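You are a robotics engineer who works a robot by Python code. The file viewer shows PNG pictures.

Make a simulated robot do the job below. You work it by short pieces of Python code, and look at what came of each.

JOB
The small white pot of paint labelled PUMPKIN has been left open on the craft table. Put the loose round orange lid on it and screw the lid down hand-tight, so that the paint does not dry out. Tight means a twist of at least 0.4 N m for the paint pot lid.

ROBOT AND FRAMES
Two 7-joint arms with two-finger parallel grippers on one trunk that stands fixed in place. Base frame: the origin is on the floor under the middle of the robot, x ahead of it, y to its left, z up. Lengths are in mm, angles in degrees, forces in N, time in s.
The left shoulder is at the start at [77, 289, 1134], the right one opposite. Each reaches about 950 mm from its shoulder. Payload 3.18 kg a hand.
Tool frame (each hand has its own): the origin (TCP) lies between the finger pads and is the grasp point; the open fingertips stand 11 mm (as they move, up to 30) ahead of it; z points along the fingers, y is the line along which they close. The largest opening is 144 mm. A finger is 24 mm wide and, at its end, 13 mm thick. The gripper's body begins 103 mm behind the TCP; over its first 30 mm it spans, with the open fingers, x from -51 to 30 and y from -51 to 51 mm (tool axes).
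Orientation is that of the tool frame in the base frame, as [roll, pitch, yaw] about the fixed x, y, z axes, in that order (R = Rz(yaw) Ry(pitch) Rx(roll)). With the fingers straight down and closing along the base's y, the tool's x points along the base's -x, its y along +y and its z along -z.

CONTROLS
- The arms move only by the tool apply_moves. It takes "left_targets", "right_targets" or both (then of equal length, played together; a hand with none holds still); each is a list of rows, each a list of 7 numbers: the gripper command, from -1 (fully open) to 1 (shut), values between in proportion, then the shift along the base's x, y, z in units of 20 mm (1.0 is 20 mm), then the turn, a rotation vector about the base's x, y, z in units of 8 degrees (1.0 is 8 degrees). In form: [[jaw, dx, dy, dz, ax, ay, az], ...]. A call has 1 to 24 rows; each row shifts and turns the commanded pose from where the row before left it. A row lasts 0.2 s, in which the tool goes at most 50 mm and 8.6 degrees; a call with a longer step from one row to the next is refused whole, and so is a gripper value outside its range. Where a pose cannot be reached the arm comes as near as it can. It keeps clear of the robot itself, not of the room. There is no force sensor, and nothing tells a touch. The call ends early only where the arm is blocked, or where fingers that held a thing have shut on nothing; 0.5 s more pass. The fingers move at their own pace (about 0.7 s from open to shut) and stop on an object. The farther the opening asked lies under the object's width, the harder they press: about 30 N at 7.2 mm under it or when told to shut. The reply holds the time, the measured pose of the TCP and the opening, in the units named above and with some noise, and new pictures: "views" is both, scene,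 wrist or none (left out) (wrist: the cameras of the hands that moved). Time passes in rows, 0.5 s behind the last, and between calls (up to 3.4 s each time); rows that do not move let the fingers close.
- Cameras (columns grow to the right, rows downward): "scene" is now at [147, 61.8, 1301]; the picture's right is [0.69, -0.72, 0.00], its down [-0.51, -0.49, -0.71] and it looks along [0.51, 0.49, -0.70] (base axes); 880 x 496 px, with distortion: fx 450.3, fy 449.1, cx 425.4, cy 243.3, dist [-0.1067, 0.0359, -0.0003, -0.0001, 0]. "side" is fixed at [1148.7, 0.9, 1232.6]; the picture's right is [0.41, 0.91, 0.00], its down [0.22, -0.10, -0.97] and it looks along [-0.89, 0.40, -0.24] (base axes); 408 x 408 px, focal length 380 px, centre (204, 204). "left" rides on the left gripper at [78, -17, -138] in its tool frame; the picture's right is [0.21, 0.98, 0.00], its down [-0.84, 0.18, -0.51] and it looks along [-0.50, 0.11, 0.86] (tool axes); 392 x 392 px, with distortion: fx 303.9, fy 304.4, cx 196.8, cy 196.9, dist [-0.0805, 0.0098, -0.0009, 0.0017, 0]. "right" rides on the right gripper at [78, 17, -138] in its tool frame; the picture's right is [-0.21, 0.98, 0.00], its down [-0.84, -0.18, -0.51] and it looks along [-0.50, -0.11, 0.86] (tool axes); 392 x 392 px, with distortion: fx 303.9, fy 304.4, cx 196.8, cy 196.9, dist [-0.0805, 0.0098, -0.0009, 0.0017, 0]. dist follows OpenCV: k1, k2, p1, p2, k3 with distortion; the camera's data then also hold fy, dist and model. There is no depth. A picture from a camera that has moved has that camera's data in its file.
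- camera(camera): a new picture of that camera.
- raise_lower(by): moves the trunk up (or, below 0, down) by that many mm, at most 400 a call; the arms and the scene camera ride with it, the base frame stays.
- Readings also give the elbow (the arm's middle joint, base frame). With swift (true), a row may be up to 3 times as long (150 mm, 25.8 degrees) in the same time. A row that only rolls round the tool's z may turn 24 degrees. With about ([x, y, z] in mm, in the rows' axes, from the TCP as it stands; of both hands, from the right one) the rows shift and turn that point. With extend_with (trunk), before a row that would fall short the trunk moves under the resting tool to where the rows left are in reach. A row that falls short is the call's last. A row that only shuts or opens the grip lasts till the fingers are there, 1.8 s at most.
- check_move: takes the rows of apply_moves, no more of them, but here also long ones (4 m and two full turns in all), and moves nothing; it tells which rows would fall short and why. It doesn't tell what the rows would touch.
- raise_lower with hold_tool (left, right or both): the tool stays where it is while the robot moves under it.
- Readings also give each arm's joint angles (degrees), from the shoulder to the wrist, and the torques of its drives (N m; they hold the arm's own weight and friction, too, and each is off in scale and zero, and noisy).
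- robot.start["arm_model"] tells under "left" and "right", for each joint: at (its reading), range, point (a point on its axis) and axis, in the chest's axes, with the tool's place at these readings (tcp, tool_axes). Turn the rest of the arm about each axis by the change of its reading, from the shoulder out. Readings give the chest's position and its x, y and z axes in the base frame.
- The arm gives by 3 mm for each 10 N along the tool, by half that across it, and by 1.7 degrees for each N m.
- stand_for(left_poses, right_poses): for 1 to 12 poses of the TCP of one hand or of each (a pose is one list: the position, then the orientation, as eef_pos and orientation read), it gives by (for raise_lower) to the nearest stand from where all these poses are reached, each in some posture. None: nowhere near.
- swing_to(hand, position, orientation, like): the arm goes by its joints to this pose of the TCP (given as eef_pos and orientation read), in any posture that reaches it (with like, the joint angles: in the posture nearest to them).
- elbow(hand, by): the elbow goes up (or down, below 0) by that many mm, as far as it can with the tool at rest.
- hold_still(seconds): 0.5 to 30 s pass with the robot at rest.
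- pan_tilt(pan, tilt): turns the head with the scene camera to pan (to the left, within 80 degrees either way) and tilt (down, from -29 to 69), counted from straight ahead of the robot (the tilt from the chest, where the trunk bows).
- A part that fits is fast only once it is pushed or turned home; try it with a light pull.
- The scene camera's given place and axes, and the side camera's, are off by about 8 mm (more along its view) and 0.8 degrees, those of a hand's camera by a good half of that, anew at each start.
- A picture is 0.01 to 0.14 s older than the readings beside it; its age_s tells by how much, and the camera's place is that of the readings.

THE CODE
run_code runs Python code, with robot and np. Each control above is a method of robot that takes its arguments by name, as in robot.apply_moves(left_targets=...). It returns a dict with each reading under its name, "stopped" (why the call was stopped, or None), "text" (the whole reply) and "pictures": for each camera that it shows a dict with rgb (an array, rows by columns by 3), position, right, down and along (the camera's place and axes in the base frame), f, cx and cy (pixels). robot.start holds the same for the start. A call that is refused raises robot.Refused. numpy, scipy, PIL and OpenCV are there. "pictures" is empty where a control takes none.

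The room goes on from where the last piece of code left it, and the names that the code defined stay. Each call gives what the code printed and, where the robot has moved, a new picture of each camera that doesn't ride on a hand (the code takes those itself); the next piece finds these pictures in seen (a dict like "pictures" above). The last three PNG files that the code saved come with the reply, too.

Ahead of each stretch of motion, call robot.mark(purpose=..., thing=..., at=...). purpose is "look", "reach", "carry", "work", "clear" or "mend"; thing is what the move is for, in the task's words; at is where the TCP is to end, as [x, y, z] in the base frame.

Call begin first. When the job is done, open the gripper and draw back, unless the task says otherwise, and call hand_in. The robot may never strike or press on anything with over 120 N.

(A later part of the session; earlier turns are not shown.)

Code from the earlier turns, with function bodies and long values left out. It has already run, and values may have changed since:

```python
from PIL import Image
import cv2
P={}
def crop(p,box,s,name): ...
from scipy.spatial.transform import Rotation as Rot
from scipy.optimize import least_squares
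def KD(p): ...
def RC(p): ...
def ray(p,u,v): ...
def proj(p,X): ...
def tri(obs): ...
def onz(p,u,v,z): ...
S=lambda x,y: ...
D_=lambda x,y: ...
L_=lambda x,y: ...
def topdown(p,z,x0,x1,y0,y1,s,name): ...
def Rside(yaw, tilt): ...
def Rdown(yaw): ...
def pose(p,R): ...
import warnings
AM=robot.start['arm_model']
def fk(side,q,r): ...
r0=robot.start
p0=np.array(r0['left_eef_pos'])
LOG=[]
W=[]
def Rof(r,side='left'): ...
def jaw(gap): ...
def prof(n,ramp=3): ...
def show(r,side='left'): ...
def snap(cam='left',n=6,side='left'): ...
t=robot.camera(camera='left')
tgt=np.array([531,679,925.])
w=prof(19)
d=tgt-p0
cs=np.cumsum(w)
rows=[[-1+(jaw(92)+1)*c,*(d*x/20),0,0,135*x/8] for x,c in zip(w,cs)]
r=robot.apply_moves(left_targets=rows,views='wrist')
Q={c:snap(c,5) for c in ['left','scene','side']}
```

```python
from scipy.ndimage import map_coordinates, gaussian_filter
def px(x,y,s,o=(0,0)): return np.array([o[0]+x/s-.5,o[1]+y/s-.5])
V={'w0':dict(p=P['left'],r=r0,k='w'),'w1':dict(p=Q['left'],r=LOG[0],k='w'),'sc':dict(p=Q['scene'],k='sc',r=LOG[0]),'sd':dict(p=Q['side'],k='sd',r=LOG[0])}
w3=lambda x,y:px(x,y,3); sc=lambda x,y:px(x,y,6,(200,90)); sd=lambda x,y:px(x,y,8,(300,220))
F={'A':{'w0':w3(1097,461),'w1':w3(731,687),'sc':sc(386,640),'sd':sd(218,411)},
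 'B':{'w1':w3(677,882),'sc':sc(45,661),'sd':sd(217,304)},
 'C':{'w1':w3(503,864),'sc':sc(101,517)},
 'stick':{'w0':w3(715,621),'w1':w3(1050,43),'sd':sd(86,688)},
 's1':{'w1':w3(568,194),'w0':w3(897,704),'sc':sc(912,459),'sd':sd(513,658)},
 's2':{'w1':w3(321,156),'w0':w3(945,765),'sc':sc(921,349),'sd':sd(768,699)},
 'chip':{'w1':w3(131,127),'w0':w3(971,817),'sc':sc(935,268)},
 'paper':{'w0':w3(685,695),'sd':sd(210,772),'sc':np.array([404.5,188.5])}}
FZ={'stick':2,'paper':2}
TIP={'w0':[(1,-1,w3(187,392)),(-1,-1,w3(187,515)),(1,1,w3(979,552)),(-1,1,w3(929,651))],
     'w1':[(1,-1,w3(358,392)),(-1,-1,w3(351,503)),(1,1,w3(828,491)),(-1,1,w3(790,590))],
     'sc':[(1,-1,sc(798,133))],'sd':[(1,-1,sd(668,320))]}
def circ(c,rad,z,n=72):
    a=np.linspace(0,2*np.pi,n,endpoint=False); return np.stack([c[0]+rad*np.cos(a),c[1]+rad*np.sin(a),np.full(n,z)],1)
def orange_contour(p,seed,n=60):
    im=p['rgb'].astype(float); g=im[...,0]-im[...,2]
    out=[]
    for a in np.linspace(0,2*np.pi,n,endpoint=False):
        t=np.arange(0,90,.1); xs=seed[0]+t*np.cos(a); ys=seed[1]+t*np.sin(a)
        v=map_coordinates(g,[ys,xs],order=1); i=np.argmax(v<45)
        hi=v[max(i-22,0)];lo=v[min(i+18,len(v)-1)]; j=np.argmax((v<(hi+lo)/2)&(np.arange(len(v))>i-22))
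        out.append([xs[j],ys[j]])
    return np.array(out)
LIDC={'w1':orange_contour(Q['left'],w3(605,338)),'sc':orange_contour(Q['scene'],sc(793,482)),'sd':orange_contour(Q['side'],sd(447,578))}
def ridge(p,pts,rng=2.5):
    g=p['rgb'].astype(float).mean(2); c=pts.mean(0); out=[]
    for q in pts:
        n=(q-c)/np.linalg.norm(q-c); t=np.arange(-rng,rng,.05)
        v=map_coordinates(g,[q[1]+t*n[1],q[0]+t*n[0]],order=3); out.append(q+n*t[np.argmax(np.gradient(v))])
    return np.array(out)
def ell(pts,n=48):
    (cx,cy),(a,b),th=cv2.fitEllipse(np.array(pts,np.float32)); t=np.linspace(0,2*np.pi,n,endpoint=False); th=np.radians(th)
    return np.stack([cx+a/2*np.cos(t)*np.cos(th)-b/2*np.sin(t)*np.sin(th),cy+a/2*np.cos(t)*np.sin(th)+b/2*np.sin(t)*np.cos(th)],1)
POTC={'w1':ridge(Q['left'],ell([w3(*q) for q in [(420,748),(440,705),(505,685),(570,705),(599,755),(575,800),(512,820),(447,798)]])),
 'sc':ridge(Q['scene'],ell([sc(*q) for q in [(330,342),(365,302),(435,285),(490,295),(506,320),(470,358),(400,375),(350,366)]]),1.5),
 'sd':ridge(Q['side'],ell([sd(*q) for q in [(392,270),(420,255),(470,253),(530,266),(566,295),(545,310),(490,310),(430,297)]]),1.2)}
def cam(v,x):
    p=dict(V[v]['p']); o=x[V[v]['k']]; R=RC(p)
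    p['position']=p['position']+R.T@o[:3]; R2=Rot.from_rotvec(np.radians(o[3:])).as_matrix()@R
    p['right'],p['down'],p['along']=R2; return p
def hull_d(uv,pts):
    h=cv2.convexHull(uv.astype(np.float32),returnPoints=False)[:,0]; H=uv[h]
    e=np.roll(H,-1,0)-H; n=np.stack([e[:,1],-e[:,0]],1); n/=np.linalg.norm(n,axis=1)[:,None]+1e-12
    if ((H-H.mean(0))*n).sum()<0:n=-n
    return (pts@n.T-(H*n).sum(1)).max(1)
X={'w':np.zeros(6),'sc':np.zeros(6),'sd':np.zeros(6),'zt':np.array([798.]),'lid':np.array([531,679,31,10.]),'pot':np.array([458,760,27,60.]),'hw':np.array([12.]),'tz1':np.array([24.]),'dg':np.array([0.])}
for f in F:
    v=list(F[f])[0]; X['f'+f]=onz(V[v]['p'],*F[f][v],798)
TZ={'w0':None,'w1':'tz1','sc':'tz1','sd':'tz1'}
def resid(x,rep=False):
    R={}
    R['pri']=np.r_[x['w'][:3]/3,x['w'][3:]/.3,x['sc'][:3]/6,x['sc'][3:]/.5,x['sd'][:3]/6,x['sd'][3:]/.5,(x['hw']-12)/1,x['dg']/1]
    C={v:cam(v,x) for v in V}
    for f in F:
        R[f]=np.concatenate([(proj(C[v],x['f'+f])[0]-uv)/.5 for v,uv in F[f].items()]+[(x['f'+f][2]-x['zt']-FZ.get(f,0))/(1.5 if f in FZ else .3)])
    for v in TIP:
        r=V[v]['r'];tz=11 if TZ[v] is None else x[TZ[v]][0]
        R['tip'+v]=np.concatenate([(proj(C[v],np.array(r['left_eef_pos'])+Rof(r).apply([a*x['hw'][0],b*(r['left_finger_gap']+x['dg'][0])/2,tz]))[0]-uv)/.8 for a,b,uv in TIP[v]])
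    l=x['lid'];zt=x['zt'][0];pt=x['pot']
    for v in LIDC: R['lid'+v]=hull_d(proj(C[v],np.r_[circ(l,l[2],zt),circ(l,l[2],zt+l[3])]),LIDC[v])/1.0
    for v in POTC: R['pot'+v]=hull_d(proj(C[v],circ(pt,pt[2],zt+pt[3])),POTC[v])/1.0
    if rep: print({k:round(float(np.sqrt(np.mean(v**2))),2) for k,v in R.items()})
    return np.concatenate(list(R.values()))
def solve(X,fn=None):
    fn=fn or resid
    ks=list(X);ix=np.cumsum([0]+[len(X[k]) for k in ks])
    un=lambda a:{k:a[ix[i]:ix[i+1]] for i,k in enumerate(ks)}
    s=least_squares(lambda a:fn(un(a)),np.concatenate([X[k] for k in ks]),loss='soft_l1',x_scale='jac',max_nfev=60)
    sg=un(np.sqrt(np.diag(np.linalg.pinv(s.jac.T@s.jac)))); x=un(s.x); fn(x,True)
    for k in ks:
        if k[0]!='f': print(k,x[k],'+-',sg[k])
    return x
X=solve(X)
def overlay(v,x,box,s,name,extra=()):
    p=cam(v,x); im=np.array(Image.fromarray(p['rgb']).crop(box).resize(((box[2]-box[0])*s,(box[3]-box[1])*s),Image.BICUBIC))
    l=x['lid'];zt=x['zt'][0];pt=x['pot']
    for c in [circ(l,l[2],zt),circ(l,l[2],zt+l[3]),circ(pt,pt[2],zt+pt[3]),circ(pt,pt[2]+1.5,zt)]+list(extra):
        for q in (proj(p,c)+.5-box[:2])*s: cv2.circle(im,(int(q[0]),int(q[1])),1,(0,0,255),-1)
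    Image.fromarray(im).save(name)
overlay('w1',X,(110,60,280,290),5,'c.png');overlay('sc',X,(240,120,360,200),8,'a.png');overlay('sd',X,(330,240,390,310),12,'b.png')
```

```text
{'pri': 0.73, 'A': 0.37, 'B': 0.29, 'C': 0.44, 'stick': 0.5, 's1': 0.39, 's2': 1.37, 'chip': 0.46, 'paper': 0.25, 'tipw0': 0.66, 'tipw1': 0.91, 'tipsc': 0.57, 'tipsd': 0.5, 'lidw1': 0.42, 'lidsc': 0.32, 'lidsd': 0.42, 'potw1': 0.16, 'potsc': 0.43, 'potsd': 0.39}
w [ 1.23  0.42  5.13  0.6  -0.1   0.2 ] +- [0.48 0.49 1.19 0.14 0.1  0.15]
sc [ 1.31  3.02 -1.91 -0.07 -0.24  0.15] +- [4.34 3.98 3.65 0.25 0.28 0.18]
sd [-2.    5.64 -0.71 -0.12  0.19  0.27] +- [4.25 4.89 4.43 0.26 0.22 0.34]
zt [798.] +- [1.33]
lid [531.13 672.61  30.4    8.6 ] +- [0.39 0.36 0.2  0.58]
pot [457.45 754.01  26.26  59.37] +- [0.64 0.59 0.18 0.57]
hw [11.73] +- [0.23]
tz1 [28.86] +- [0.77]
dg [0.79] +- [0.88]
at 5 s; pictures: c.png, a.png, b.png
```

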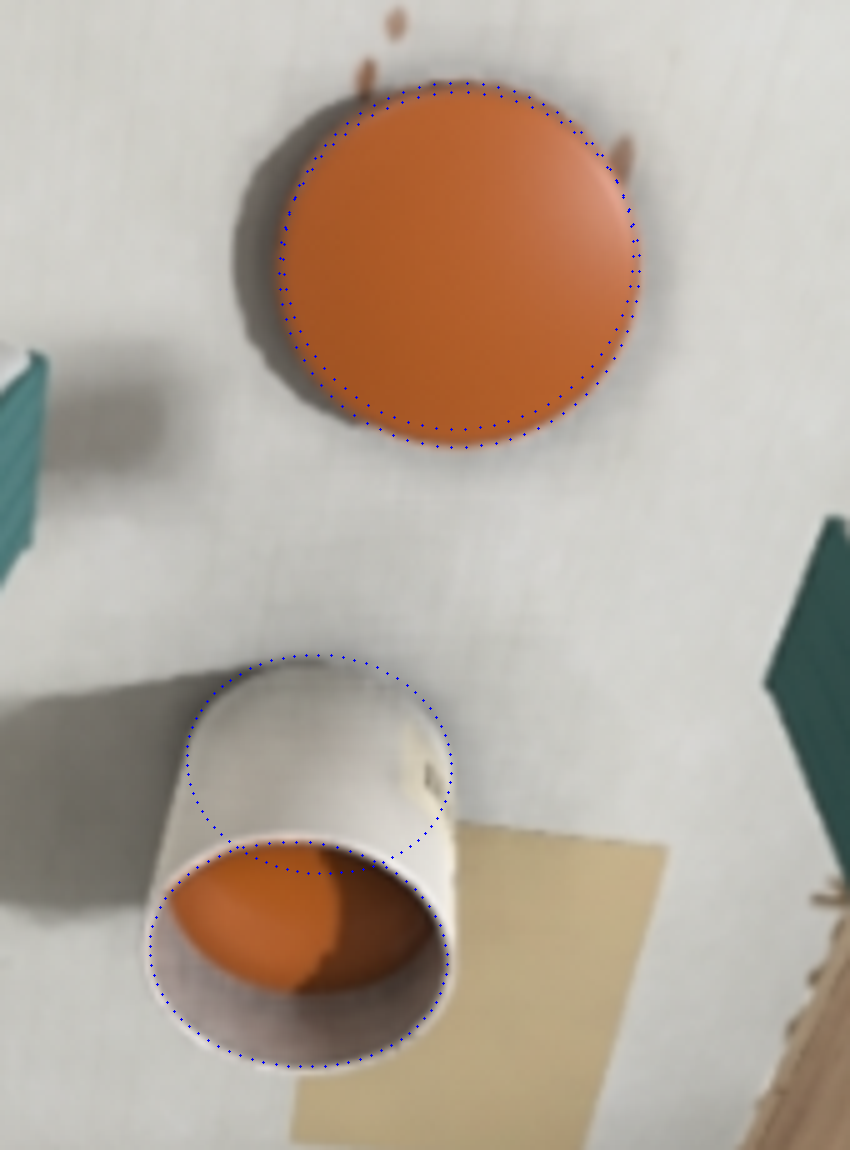

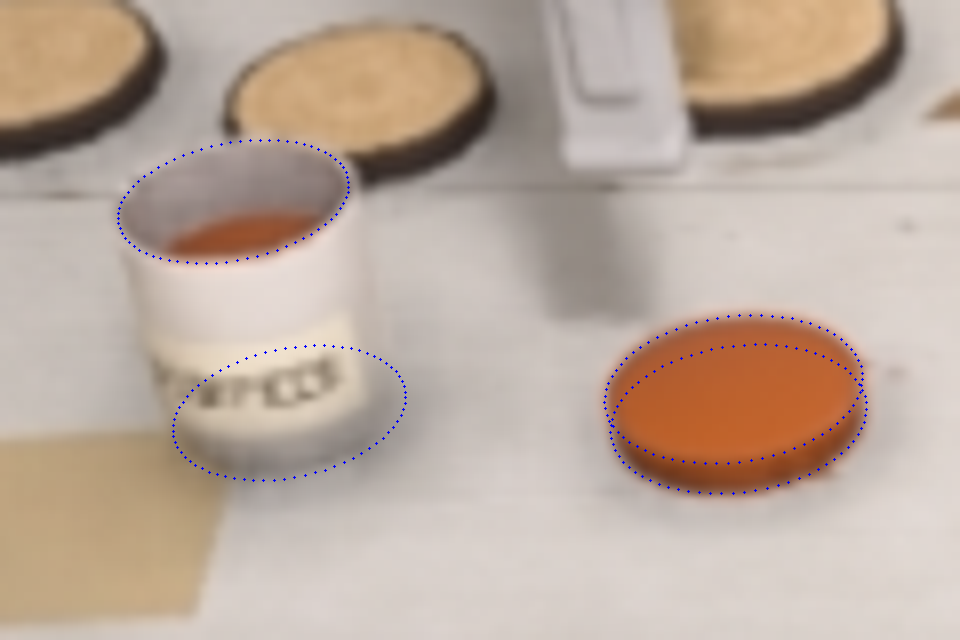

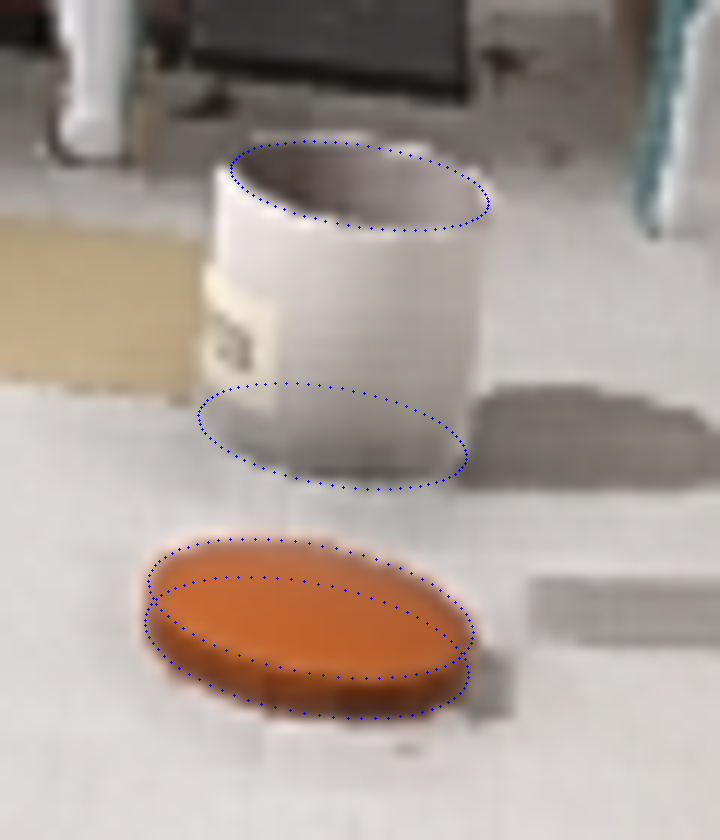

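```python
CMD=np.array([531,679,925.]);YAW=135.
def go(tgt,yaw,j,n,ramp=2,views='wrist',j0=None,tail=0):
    global CMD,YAW
    tgt=np.array(tgt,float);w=prof(n,ramp);d=tgt-CMD
    rows=[[j if j0 is None else j0+(j-j0)*min(c,1),*(d*x/20),0,0,(yaw-YAW)*x/8] for x,c in zip(w,np.cumsum(w))]+[[j,0,0,0,0,0,0]]*tail
    r=robot.apply_moves(left_targets=rows,views=views);show(r);LOG.append(r);CMD=tgt;YAW=yaw
    return r
r=go([531.1,673.2,846],135,jaw(78),5)
Q2={c:snap(c,4) for c in ['left','scene','side']}
crop(Q2['left'],(0,0,392,392),3,'c.png')
crop(Q2['scene'],(200,90,380,220),6,'a.png')
crop(Q2['side'],(300,220,408,350),8,'b.png')
```

```text
t 6.0 stop None pos [528.9, 672.2, 846.1] ori [179.7, 0.3, -45.2] gap 78.0 
  q [-38.0, 124.5, 4.8, 74.1, 150.3, -68.7, 141.5] tau [22.37, 14.16, 7.56, -6.27, -0.2, 0.03, -0.04] chest [57.7, 0.9, 1135.6]
at 6 s; pictures: scene, side, c.png, a.png, b.png
```

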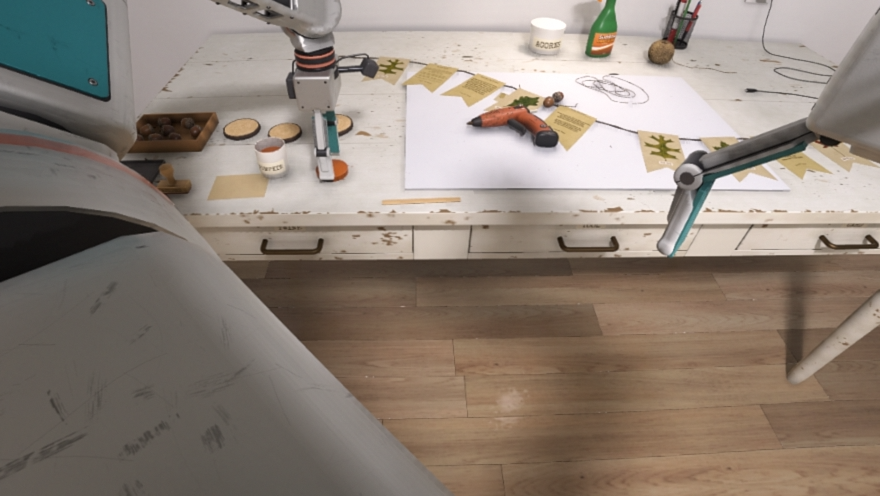

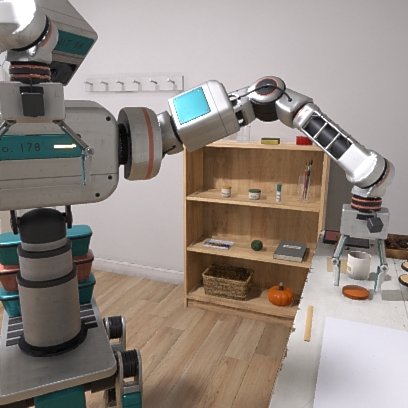

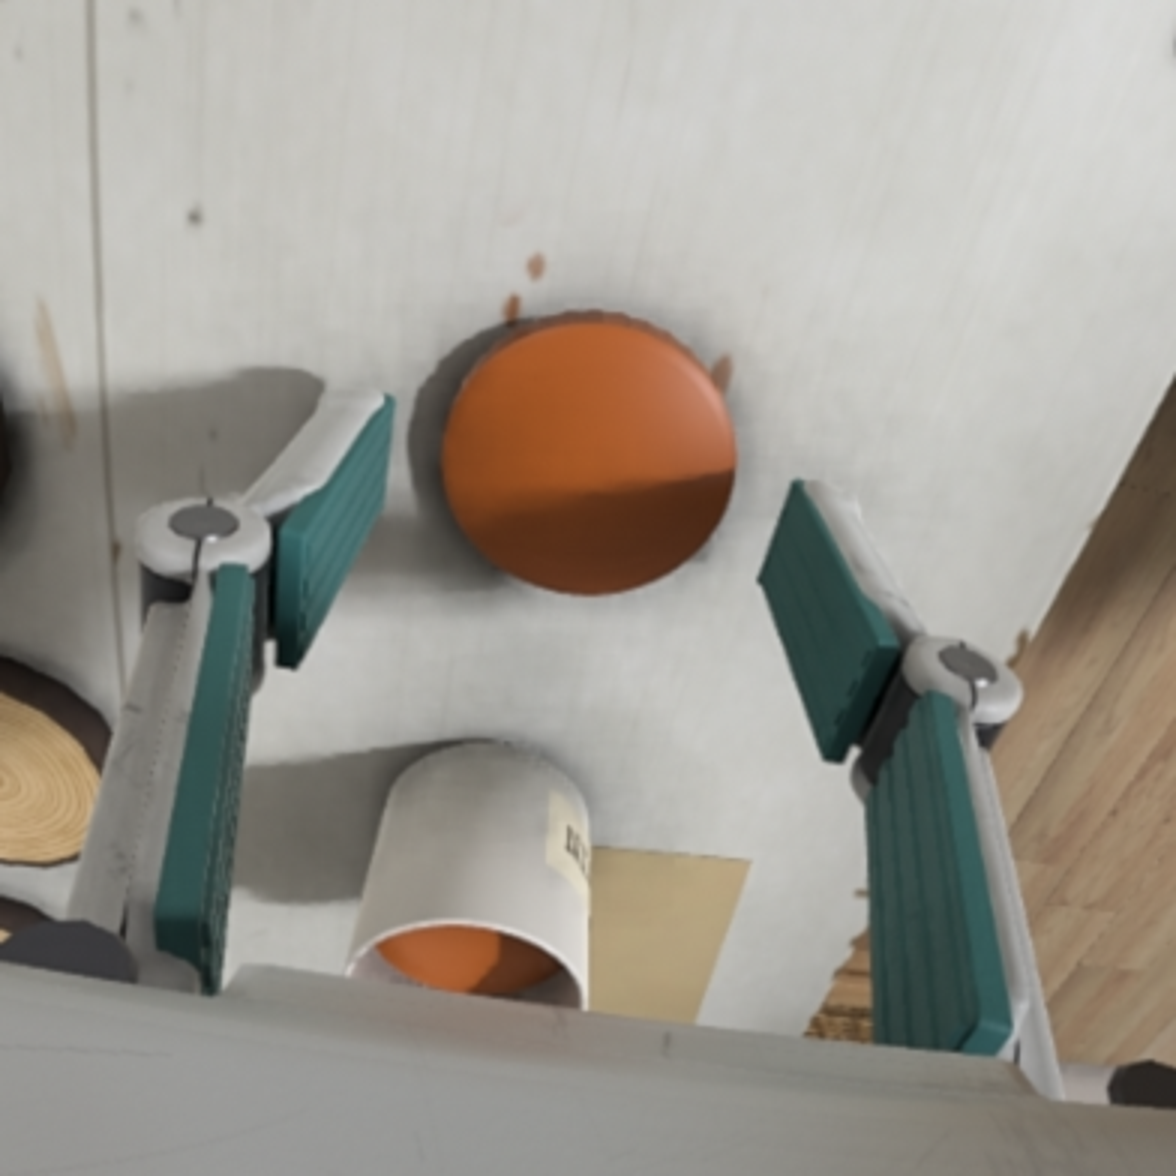

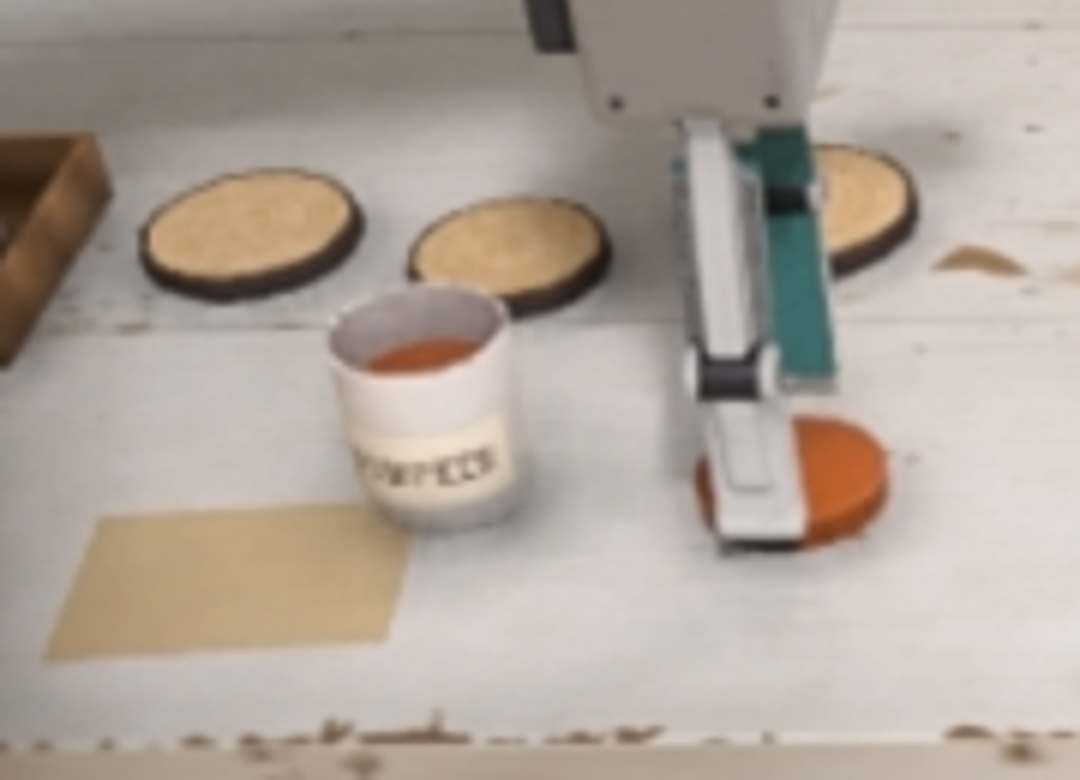

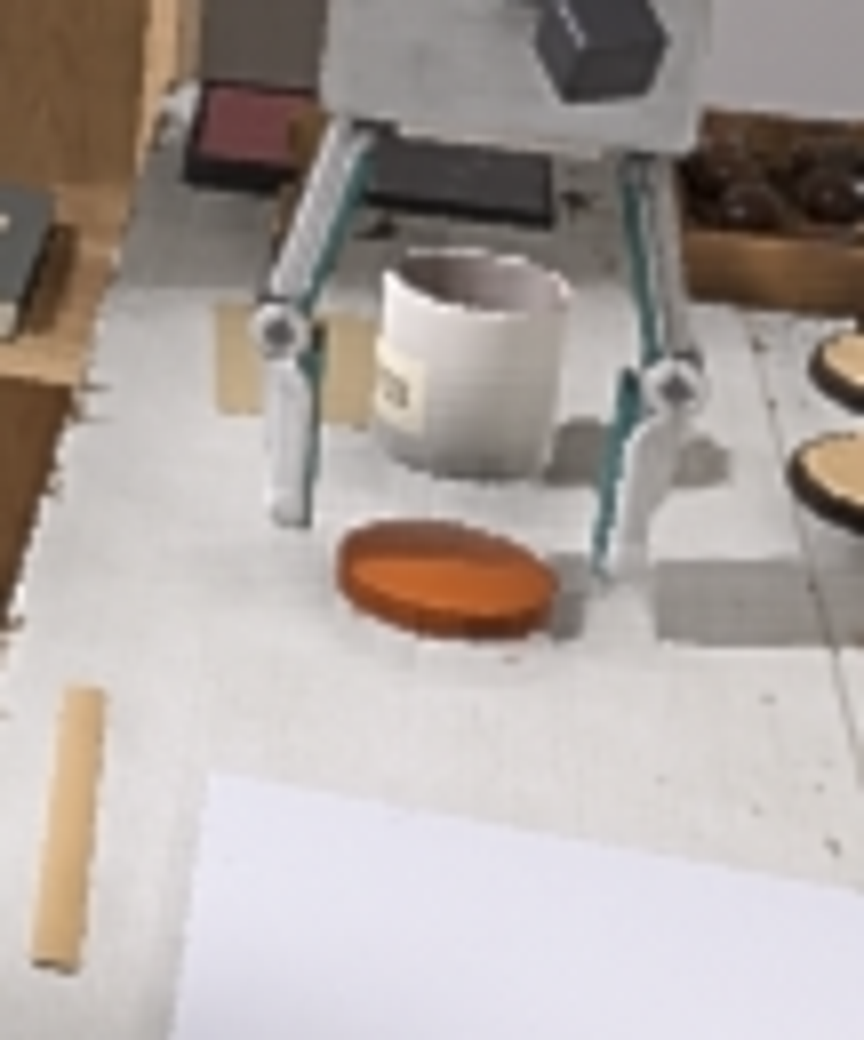

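```python
V['w2']=dict(p=Q2['left'],r=LOG[1],k='w');V['sc2']=dict(p=Q2['scene'],r=LOG[1],k='sc');V['sd2']=dict(p=Q2['side'],r=LOG[1],k='sd')
F['A']['w2']=w3(751,860);F['s1']['w2']=w3(536,266);F['s2']['w2']=w3(195,215);F['s2'].pop('w0')
TIP['w2']=[(1,-1,w3(395,397)),(-1,-1,w3(385,505)),(1,1,w3(795,481)),(-1,1,w3(758,579))]
TIP['sc2']=[(1,-1,sc(837,376))];TIP['sd2']=[(1,-1,sd(592,576)),(1,1,sd(312,527))]
for v in ['w2','sc2','sd2']:TZ[v]='tz2'
X['tz2']=np.array([29.])
def edge_contour(p,pts,rng=3):
    im=p['rgb'].astype(float); c=pts.mean(0); out=[]
    g=(im[...,0]-im[...,2])/(im.sum(2)+10)
    for q in pts:
        n=(q-c)/np.linalg.norm(q-c); t=np.arange(-rng,rng,.05)
        gr=sum(np.gradient(map_coordinates(im[...,k],[q[1]+t*n[1],q[0]+t*n[0]],order=3))**2 for k in range(3))
        out.append(q+n*t[np.argmax(gr)])
    return np.array(out)
LIDC['w2']=edge_contour(Q2['left'],ell([w3(*q) for q in [(443,460),(480,360),(590,310),(700,362),(736,460),(690,560),(590,595),(490,562)]],60),2)
LIDC['w1']=edge_contour(Q['left'],ell(LIDC['w1'],60),2)
X=solve(X)
overlay('w2',X,(110,80,280,340),4,'c.png')
for v in ['w0','w1','w2']:
    r=V[v]['r'];p=V[v]['p'];print(Rof(r).inv().apply(p['position']-r['left_eef_pos']),Rof(r).inv().apply(p['along'])*100, fk('left',r['left_joint angles'],r)[0],r['left_eef_pos'])
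```

```text
{'pri': 0.68, 'A': 1.28, 'B': 0.22, 'C': 0.83, 'stick': 0.59, 's1': 0.64, 's2': 0.97, 'chip': 0.33, 'paper': 0.19, 'tipw0': 1.43, 'tipw1': 0.88, 'tipsc': 0.24, 'tipsd': 0.7, 'tipw2': 1.82, 'tipsc2': 1.03, 'tipsd2': 0.68, 'lidw1': 0.65, 'lidsc': 0.32, 'lidsd': 0.46, 'lidw2': 0.54, 'potw1': 0.16, 'potsc': 0.42, 'potsd': 0.39}
w [ 0.76  1.61  6.6   0.25 -0.27 -0.11] +- [0.42 0.42 1.08 0.09 0.09 0.14]
sc [-0.46  4.71 -0.23 -0.08 -0.32  0.05] +- [4.38 4.05 3.31 0.26 0.29 0.17]
sd [-3.96  5.14  0.73 -0.08  0.08  0.09] +- [4.35 4.83 4.2  0.26 0.23 0.32]
zt [796.71] +- [1.01]
lid [530.66 671.71  30.46   8.84] +- [0.34 0.29 0.17 0.54]
pot [457.3  753.91  26.16  59.14] +- [0.56 0.5  0.17 0.54]
hw [11.66] +- [0.21]
tz1 [28.97] +- [0.9]
dg [0.31] +- [0.67]
tz2 [32.64] +- [0.91]
[  77.28  -16.66 -140.74] [-49.65  10.57  86.16] [ 352.8   423.3  1091.41] [352.9, 423.2, 1091.9]
[  78.26  -17.89 -139.47] [-49.7   10.73  86.11] [530.67 679.42 924.62] [531.0, 678.3, 925.5]
[  79.04  -18.43 -139.21] [-49.59  10.57  86.2 ] [530.72 673.87 845.54] [528.9, 672.2, 846.1]
at 6 s; pictures: c.png
```

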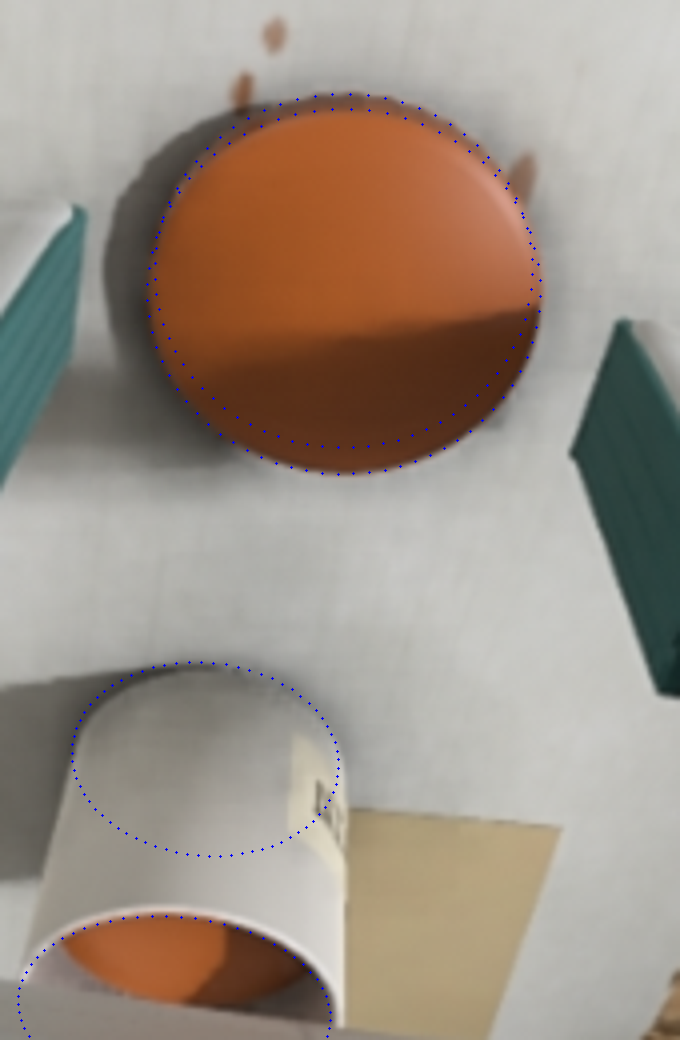

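```python
RM0=Rot.from_matrix([ (Rof(V[v]['r']).inv().as_matrix()@RC(V[v]['p']).T) for v in ['w0','w1','w2']]).mean()
PM0=np.array([78.1,-17.5,-139.6])
ST={'w0':0,'w1':1,'sc':1,'sd':1,'w2':2,'sc2':2,'sd2':2}
def toolpose(i,x):
    r=V['w%d'%i]['r'];o=x['T%d'%i]
    return np.array(r['left_eef_pos'])+o[:3],Rot.from_rotvec(np.radians(o[3:]))*Rof(r)
cam_old=cam
def cam(v,x):
    if V[v]['k']!='w': return cam_old(v,x)
    p=dict(V[v]['p']);t,R=toolpose(ST[v],x);o=x['w']
    p['position']=t+R.apply(PM0+o[:3]);p['right'],p['down'],p['along']=(R*RM0*Rot.from_rotvec(np.radians(o[3:]))).as_matrix().T
    return p
EXTRA=[]
def resid(x,rep=False):
    R={}
    R['pri']=np.r_[x['w'][:3]/3.5,x['w'][3:]/.3,x['sc'][:3]/6,x['sc'][3:]/.5,x['sd'][:3]/6,x['sd'][3:]/.5,(x['hw']-12)/1,x['dg']/1,(x['tz0']-11)/1.,x['pm']/.7]
    for i in sorted(set(ST.values())):
        t,Rt=toolpose(i,x);v=V['w%d'%i];o=x['T%d'%i];f=fk('left',v['r']['left_joint angles'],v['r'])
        R['T%d'%i]=np.r_[o[:3]/.8,o[3:]/.1,(t+Rt.apply(PM0+x['pm'])-v['p']['position'])/.5,np.degrees((Rt*RM0*Rot.from_matrix(RC(v['p']))).as_rotvec())/.07,(t-f[0])/1.0]
    C={v:cam(v,x) for v in V}
    for f in F:
        R[f]=np.concatenate([(proj(C[v],x['f'+f])[0]-uv)/.5 for v,uv in F[f].items()]+[(x['f'+f][2]-x['zt']-FZ.get(f,0))/(1.5 if f in FZ else .3)])
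    for v in TIP:
        r=V[v]['r'];t,Rt=toolpose(ST[v],x);tz=x['tz%d'%ST[v]][0]
        R['tip'+v]=np.concatenate([(proj(C[v],t+Rt.apply([a*x['hw'][0],b*(r['left_finger_gap']+x['dg'][0])/2,tz]))[0]-uv)/.8 for a,b,uv in TIP[v]])
    l=x['lid'];zt=x['zt'][0];pt=x['pot']
    for v in LIDC: R['lid'+v]=hull_d(proj(C[v],np.r_[circ(l,l[2],zt),circ(l,l[2],zt+l[3])]),LIDC[v])/1.0
    for v in POTC: R['pot'+v]=hull_d(proj(C[v],circ(pt,pt[2],zt+pt[3])),POTC[v])/1.0
    for e in EXTRA: e(x,C,R)
    if rep: print({k:round(float(np.sqrt(np.mean(v**2))),2) for k,v in R.items()})
    return np.concatenate(list(R.values()))
for i in range(3):X['T%d'%i]=np.zeros(6)
X['tz0']=np.array([11.]);X['pm']=np.zeros(3);X['w']=np.zeros(6)
X=solve(X)
for i in range(3):
    t,R=toolpose(i,X);print(t,R.as_euler('xyz',degrees=True))
print('lid in tool',R.inv().apply(np.r_[X['lid'][:2],X['zt']]-t))
```

```text
{'pri': 0.6, 'T0': 0.54, 'T1': 0.45, 'T2': 0.74, 'A': 0.52, 'B': 0.25, 'C': 0.53, 'stick': 0.46, 's1': 0.31, 's2': 0.69, 'chip': 0.5, 'paper': 0.19, 'tipw0': 0.37, 'tipw1': 0.56, 'tipsc': 0.09, 'tipsd': 0.45, 'tipw2': 0.5, 'tipsc2': 0.05, 'tipsd2': 0.26, 'lidw1': 0.53, 'lidsc': 0.31, 'lidsd': 0.47, 'lidw2': 0.49, 'potw1': 0.15, 'potsc': 0.42, 'potsd': 0.39}
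w [-3.62  1.89  2.73 -0.53  0.22 -0.18] +- [0.65 0.48 1.27 0.14 0.14 0.13]
sc [ 1.08  2.64 -1.94 -0.12 -0.22  0.18] +- [4.31 3.97 3.58 0.25 0.28 0.17]
sd [-1.99  3.63 -0.32 -0.09  0.22  0.28] +- [4.18 4.56 4.28 0.24 0.22 0.33]
zt [799.53] +- [1.47]
lid [530.6  672.32  30.39   8.98] +- [0.49 0.51 0.18 0.53]
pot [456.91 753.59  26.17  59.41] +- [0.68 0.72 0.18 0.55]
hw [11.62] +- [0.18]
tz1 [26.1] +- [1.26]
dg [0.57] +- [0.62]
tz2 [27.79] +- [1.26]
T0 [ 0.52  0.33  0.33  0.01  0.02 -0.07] +- [0.55 0.49 0.59 0.06 0.06 0.07]
T1 [-0.02  0.03 -0.39 -0.02  0.06  0.03] +- [0.44 0.48 0.47 0.06 0.06 0.06]
T2 [ 1.5   0.82 -0.39  0.04 -0.04  0.03] +- [0.43 0.46 0.48 0.06 0.06 0.06]
tz0 [10.72] +- [1.02]
pm [ 0.07  0.22 -0.28] +- [0.45 0.44 0.46]
[ 353.42  423.53 1092.23] [ 179.99    0.08 -179.97]
[530.98 678.33 925.11] [179.74   0.33 -45.17]
[530.4  673.02 845.71] [179.76   0.3  -45.17]
lid in tool [ 0.88  0.16 46.17]
at 6 s; pictures: none, as the robot has not moved
```

```python
t,R=toolpose(2,X)
e=np.degrees((Rdown(135)*R.inv()).as_rotvec());print(e)
d=np.array([0.2,-0.7,-15.5])
rows=[[jaw(74),*(d*x/20),e[0]*x/8,e[1]*x/8,0] for x in [.45,.35,.2]]+[[jaw(74),0,0,0,0,0,0],[1,0,0,0,0,0,0]]
r=robot.apply_moves(left_targets=rows,views='wrist');show(r);LOG.append(r);CMD=CMD+d
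Q3={c:snap(c,4) for c in ['left','scene','side']}
def pics(Qn):
    crop(Qn['left'],(0,0,392,392),3,'c.png')
    crop(Qn['scene'],(200,90,380,220),6,'a.png')
    crop(Qn['side'],(300,220,408,350),8,'b.png')
pics(Q3)
def camtool(p):
    R=Rot.from_matrix(RC(p).T)*RM0.inv(); return p['position']-R.apply(PM0+X['pm']),R
t,R=camtool(Q3['left']);print(t,R.as_euler('xyz',degrees=True),CMD)
```

```text
[-0.04 -0.38  0.17]
t 7.9 stop None pos [530.0, 671.8, 830.1] ori [-179.8, -0.3, -45.2] gap 61.4 
  q [-39.8, 123.9, 5.4, 74.5, 149.0, -65.9, 140.9] tau [22.94, 14.07, 7.15, -5.74, -0.12, 0.0, 0.05] chest [57.6, 0.8, 1135.6]
[529.91 672.64 829.94] [-179.77   -0.16  -45.06] [531.3 672.5 830.5]
at 8 s; pictures: scene, side, c.png, a.png, b.png
```

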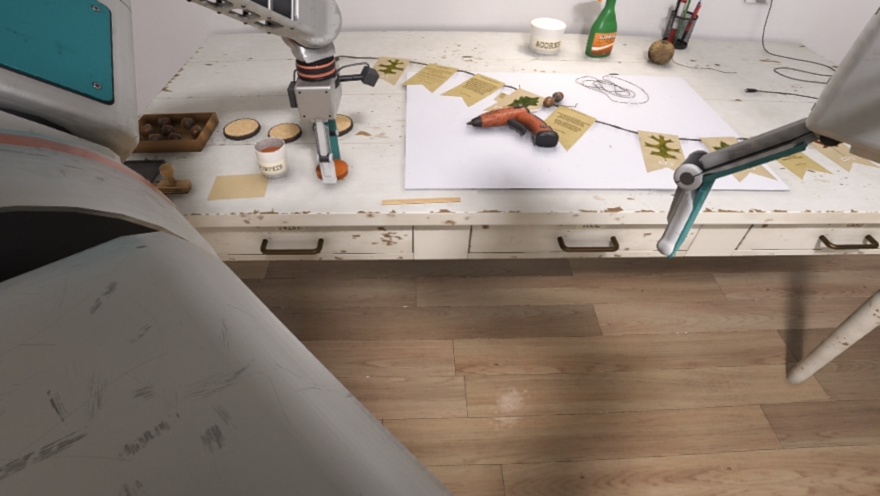

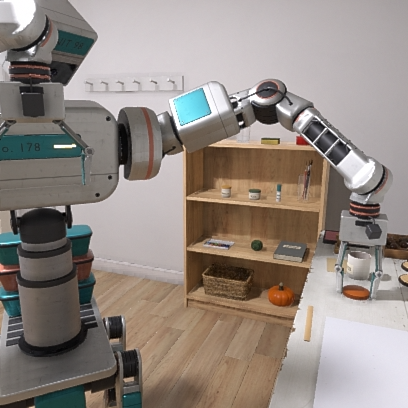

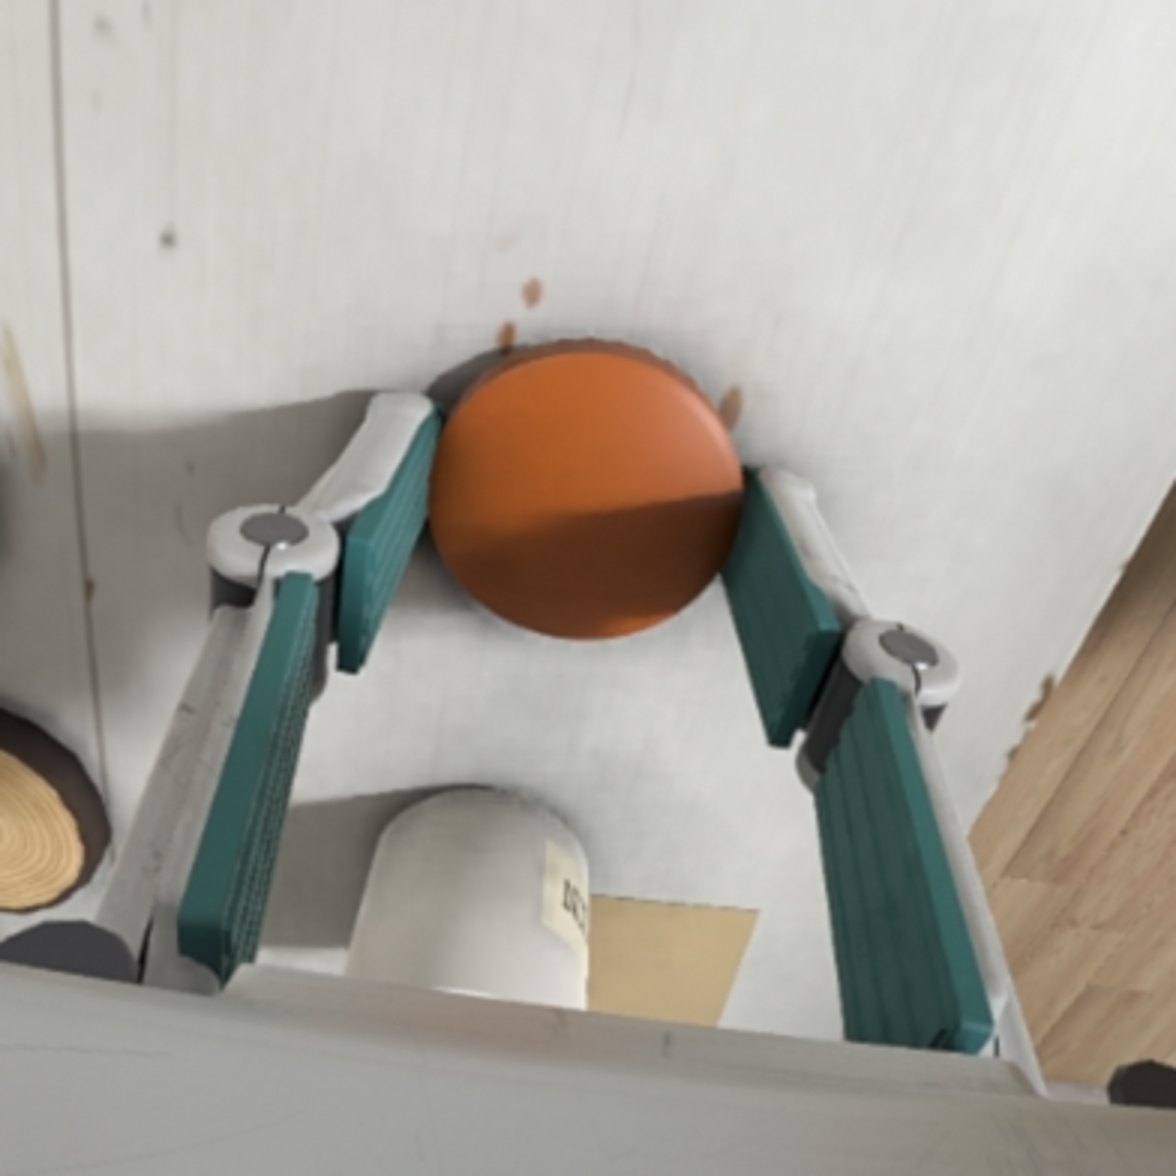

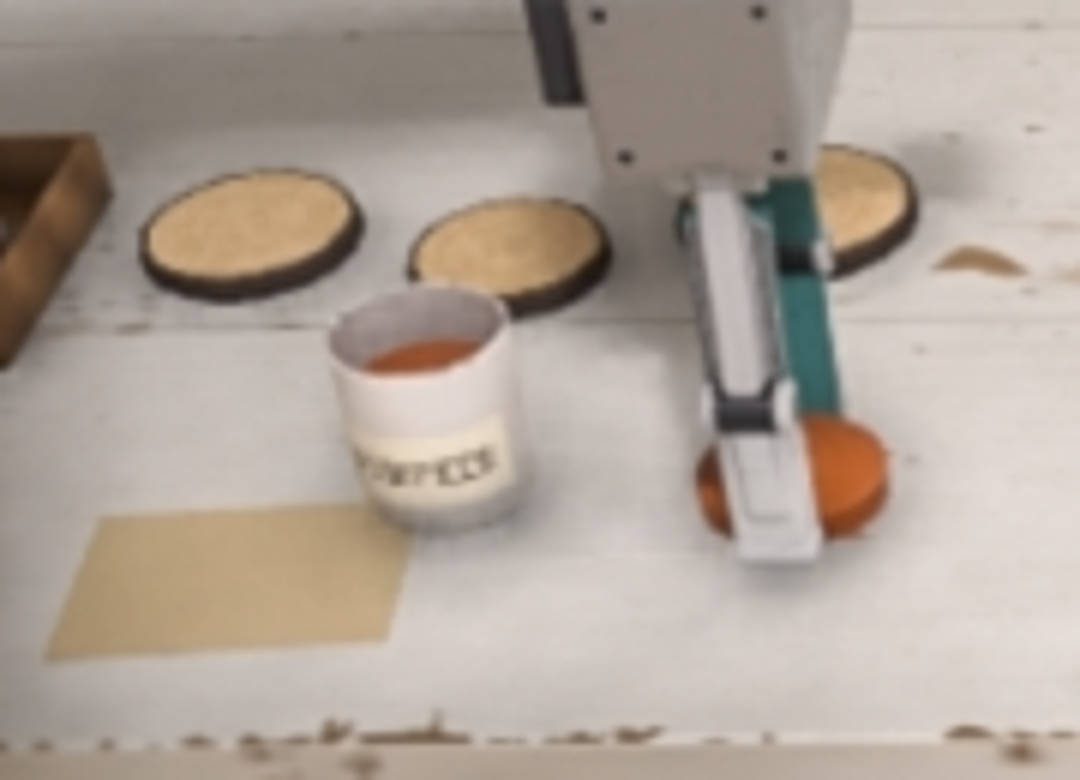

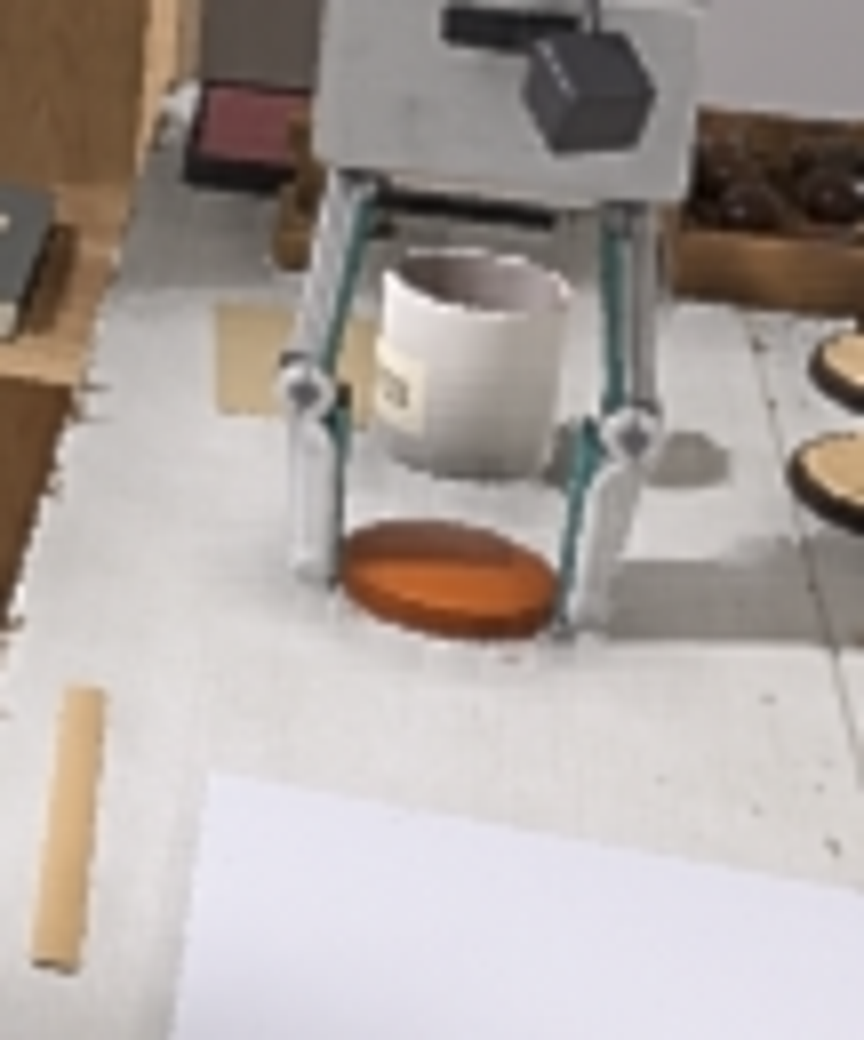

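```python
def path(pts,yaws,j,views='wrist',check=True):
    global CMD,YAW
    pts=np.array(pts,float);d=np.diff(np.vstack([CMD,pts]),axis=0);dy=np.diff(np.r_[YAW,yaws])
    js=np.broadcast_to(j,len(pts))
    rows=[[float(jj),*(a/20),0,0,b/8] for a,b,jj in zip(d,dy,js)]
    if check:
        tx=robot.check_move(left_targets=rows)['text']
        if 'every row' not in tx: print(tx); return None
    r=robot.apply_moves(left_targets=rows,**({'views':views} if views else {}));show(r);LOG.append(r);CMD=pts[-1];YAW=yaws[-1]
    if views:
        t,R=camtool(r['pictures']['left']);print('  camtool',t,R.as_euler('xyz',degrees=True),'cmd',CMD,YAW)
    return r
def bez(ps,s):
    ps=np.array(ps,float)
    while len(ps)>1: ps=ps[:-1]*(1-s)+ps[1:]*s
    return ps[0]
end=np.array([457.5,754.0,899.])
ss=np.cumsum(prof(10,2))
pts=[bez([CMD,CMD+[0,0,105],end+[12,-13,32],end],s) for s in ss]
print(np.c_[pts,np.linalg.norm(np.array(pts)[:,:2]-end[:2],axis=1)])
assert all(p[2]>898 or np.linalg.norm(p[:2]-end[:2])>75 for p in pts)
robot.mark(purpose='carry',thing='orange lid',at=[457,754,886])
r=path(pts,135+27*ss,1)
Q4={c:snap(c,4) for c in ['left','scene','side']};pics(Q4)
```

```text
[[530.99 672.85 843.06 109.48]
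 [528.62 675.47 864.9  105.95]
 [521.46 683.41 890.    95.26]
 [511.11 694.86 906.75  79.82]
 [498.9  708.38 916.12  61.61]
 [486.12 722.5  919.07  42.56]
 [474.09 735.78 916.56  24.64]
 [464.12 746.77 909.55   9.8 ]
 [459.25 752.09 902.85   2.59]
 [457.5  754.   899.     0.  ]]
t 10.4 stop None pos [456.5, 755.3, 898.4] ori [-179.9, -0.1, -18.1] gap 61.4 
  q [-18.1, 120.5, -13.8, 73.0, 154.2, -74.6, 158.5] tau [16.47, 20.59, 7.64, -6.81, -0.18, -0.01, -0.02] chest [57.6, 0.9, 1135.5]
  camtool [456.72 753.89 899.53] [-179.94   -0.28  -18.11] cmd [457.5 754.  899. ] 162.0
at 10 s; pictures: scene, side, c.png, a.png, b.png
```

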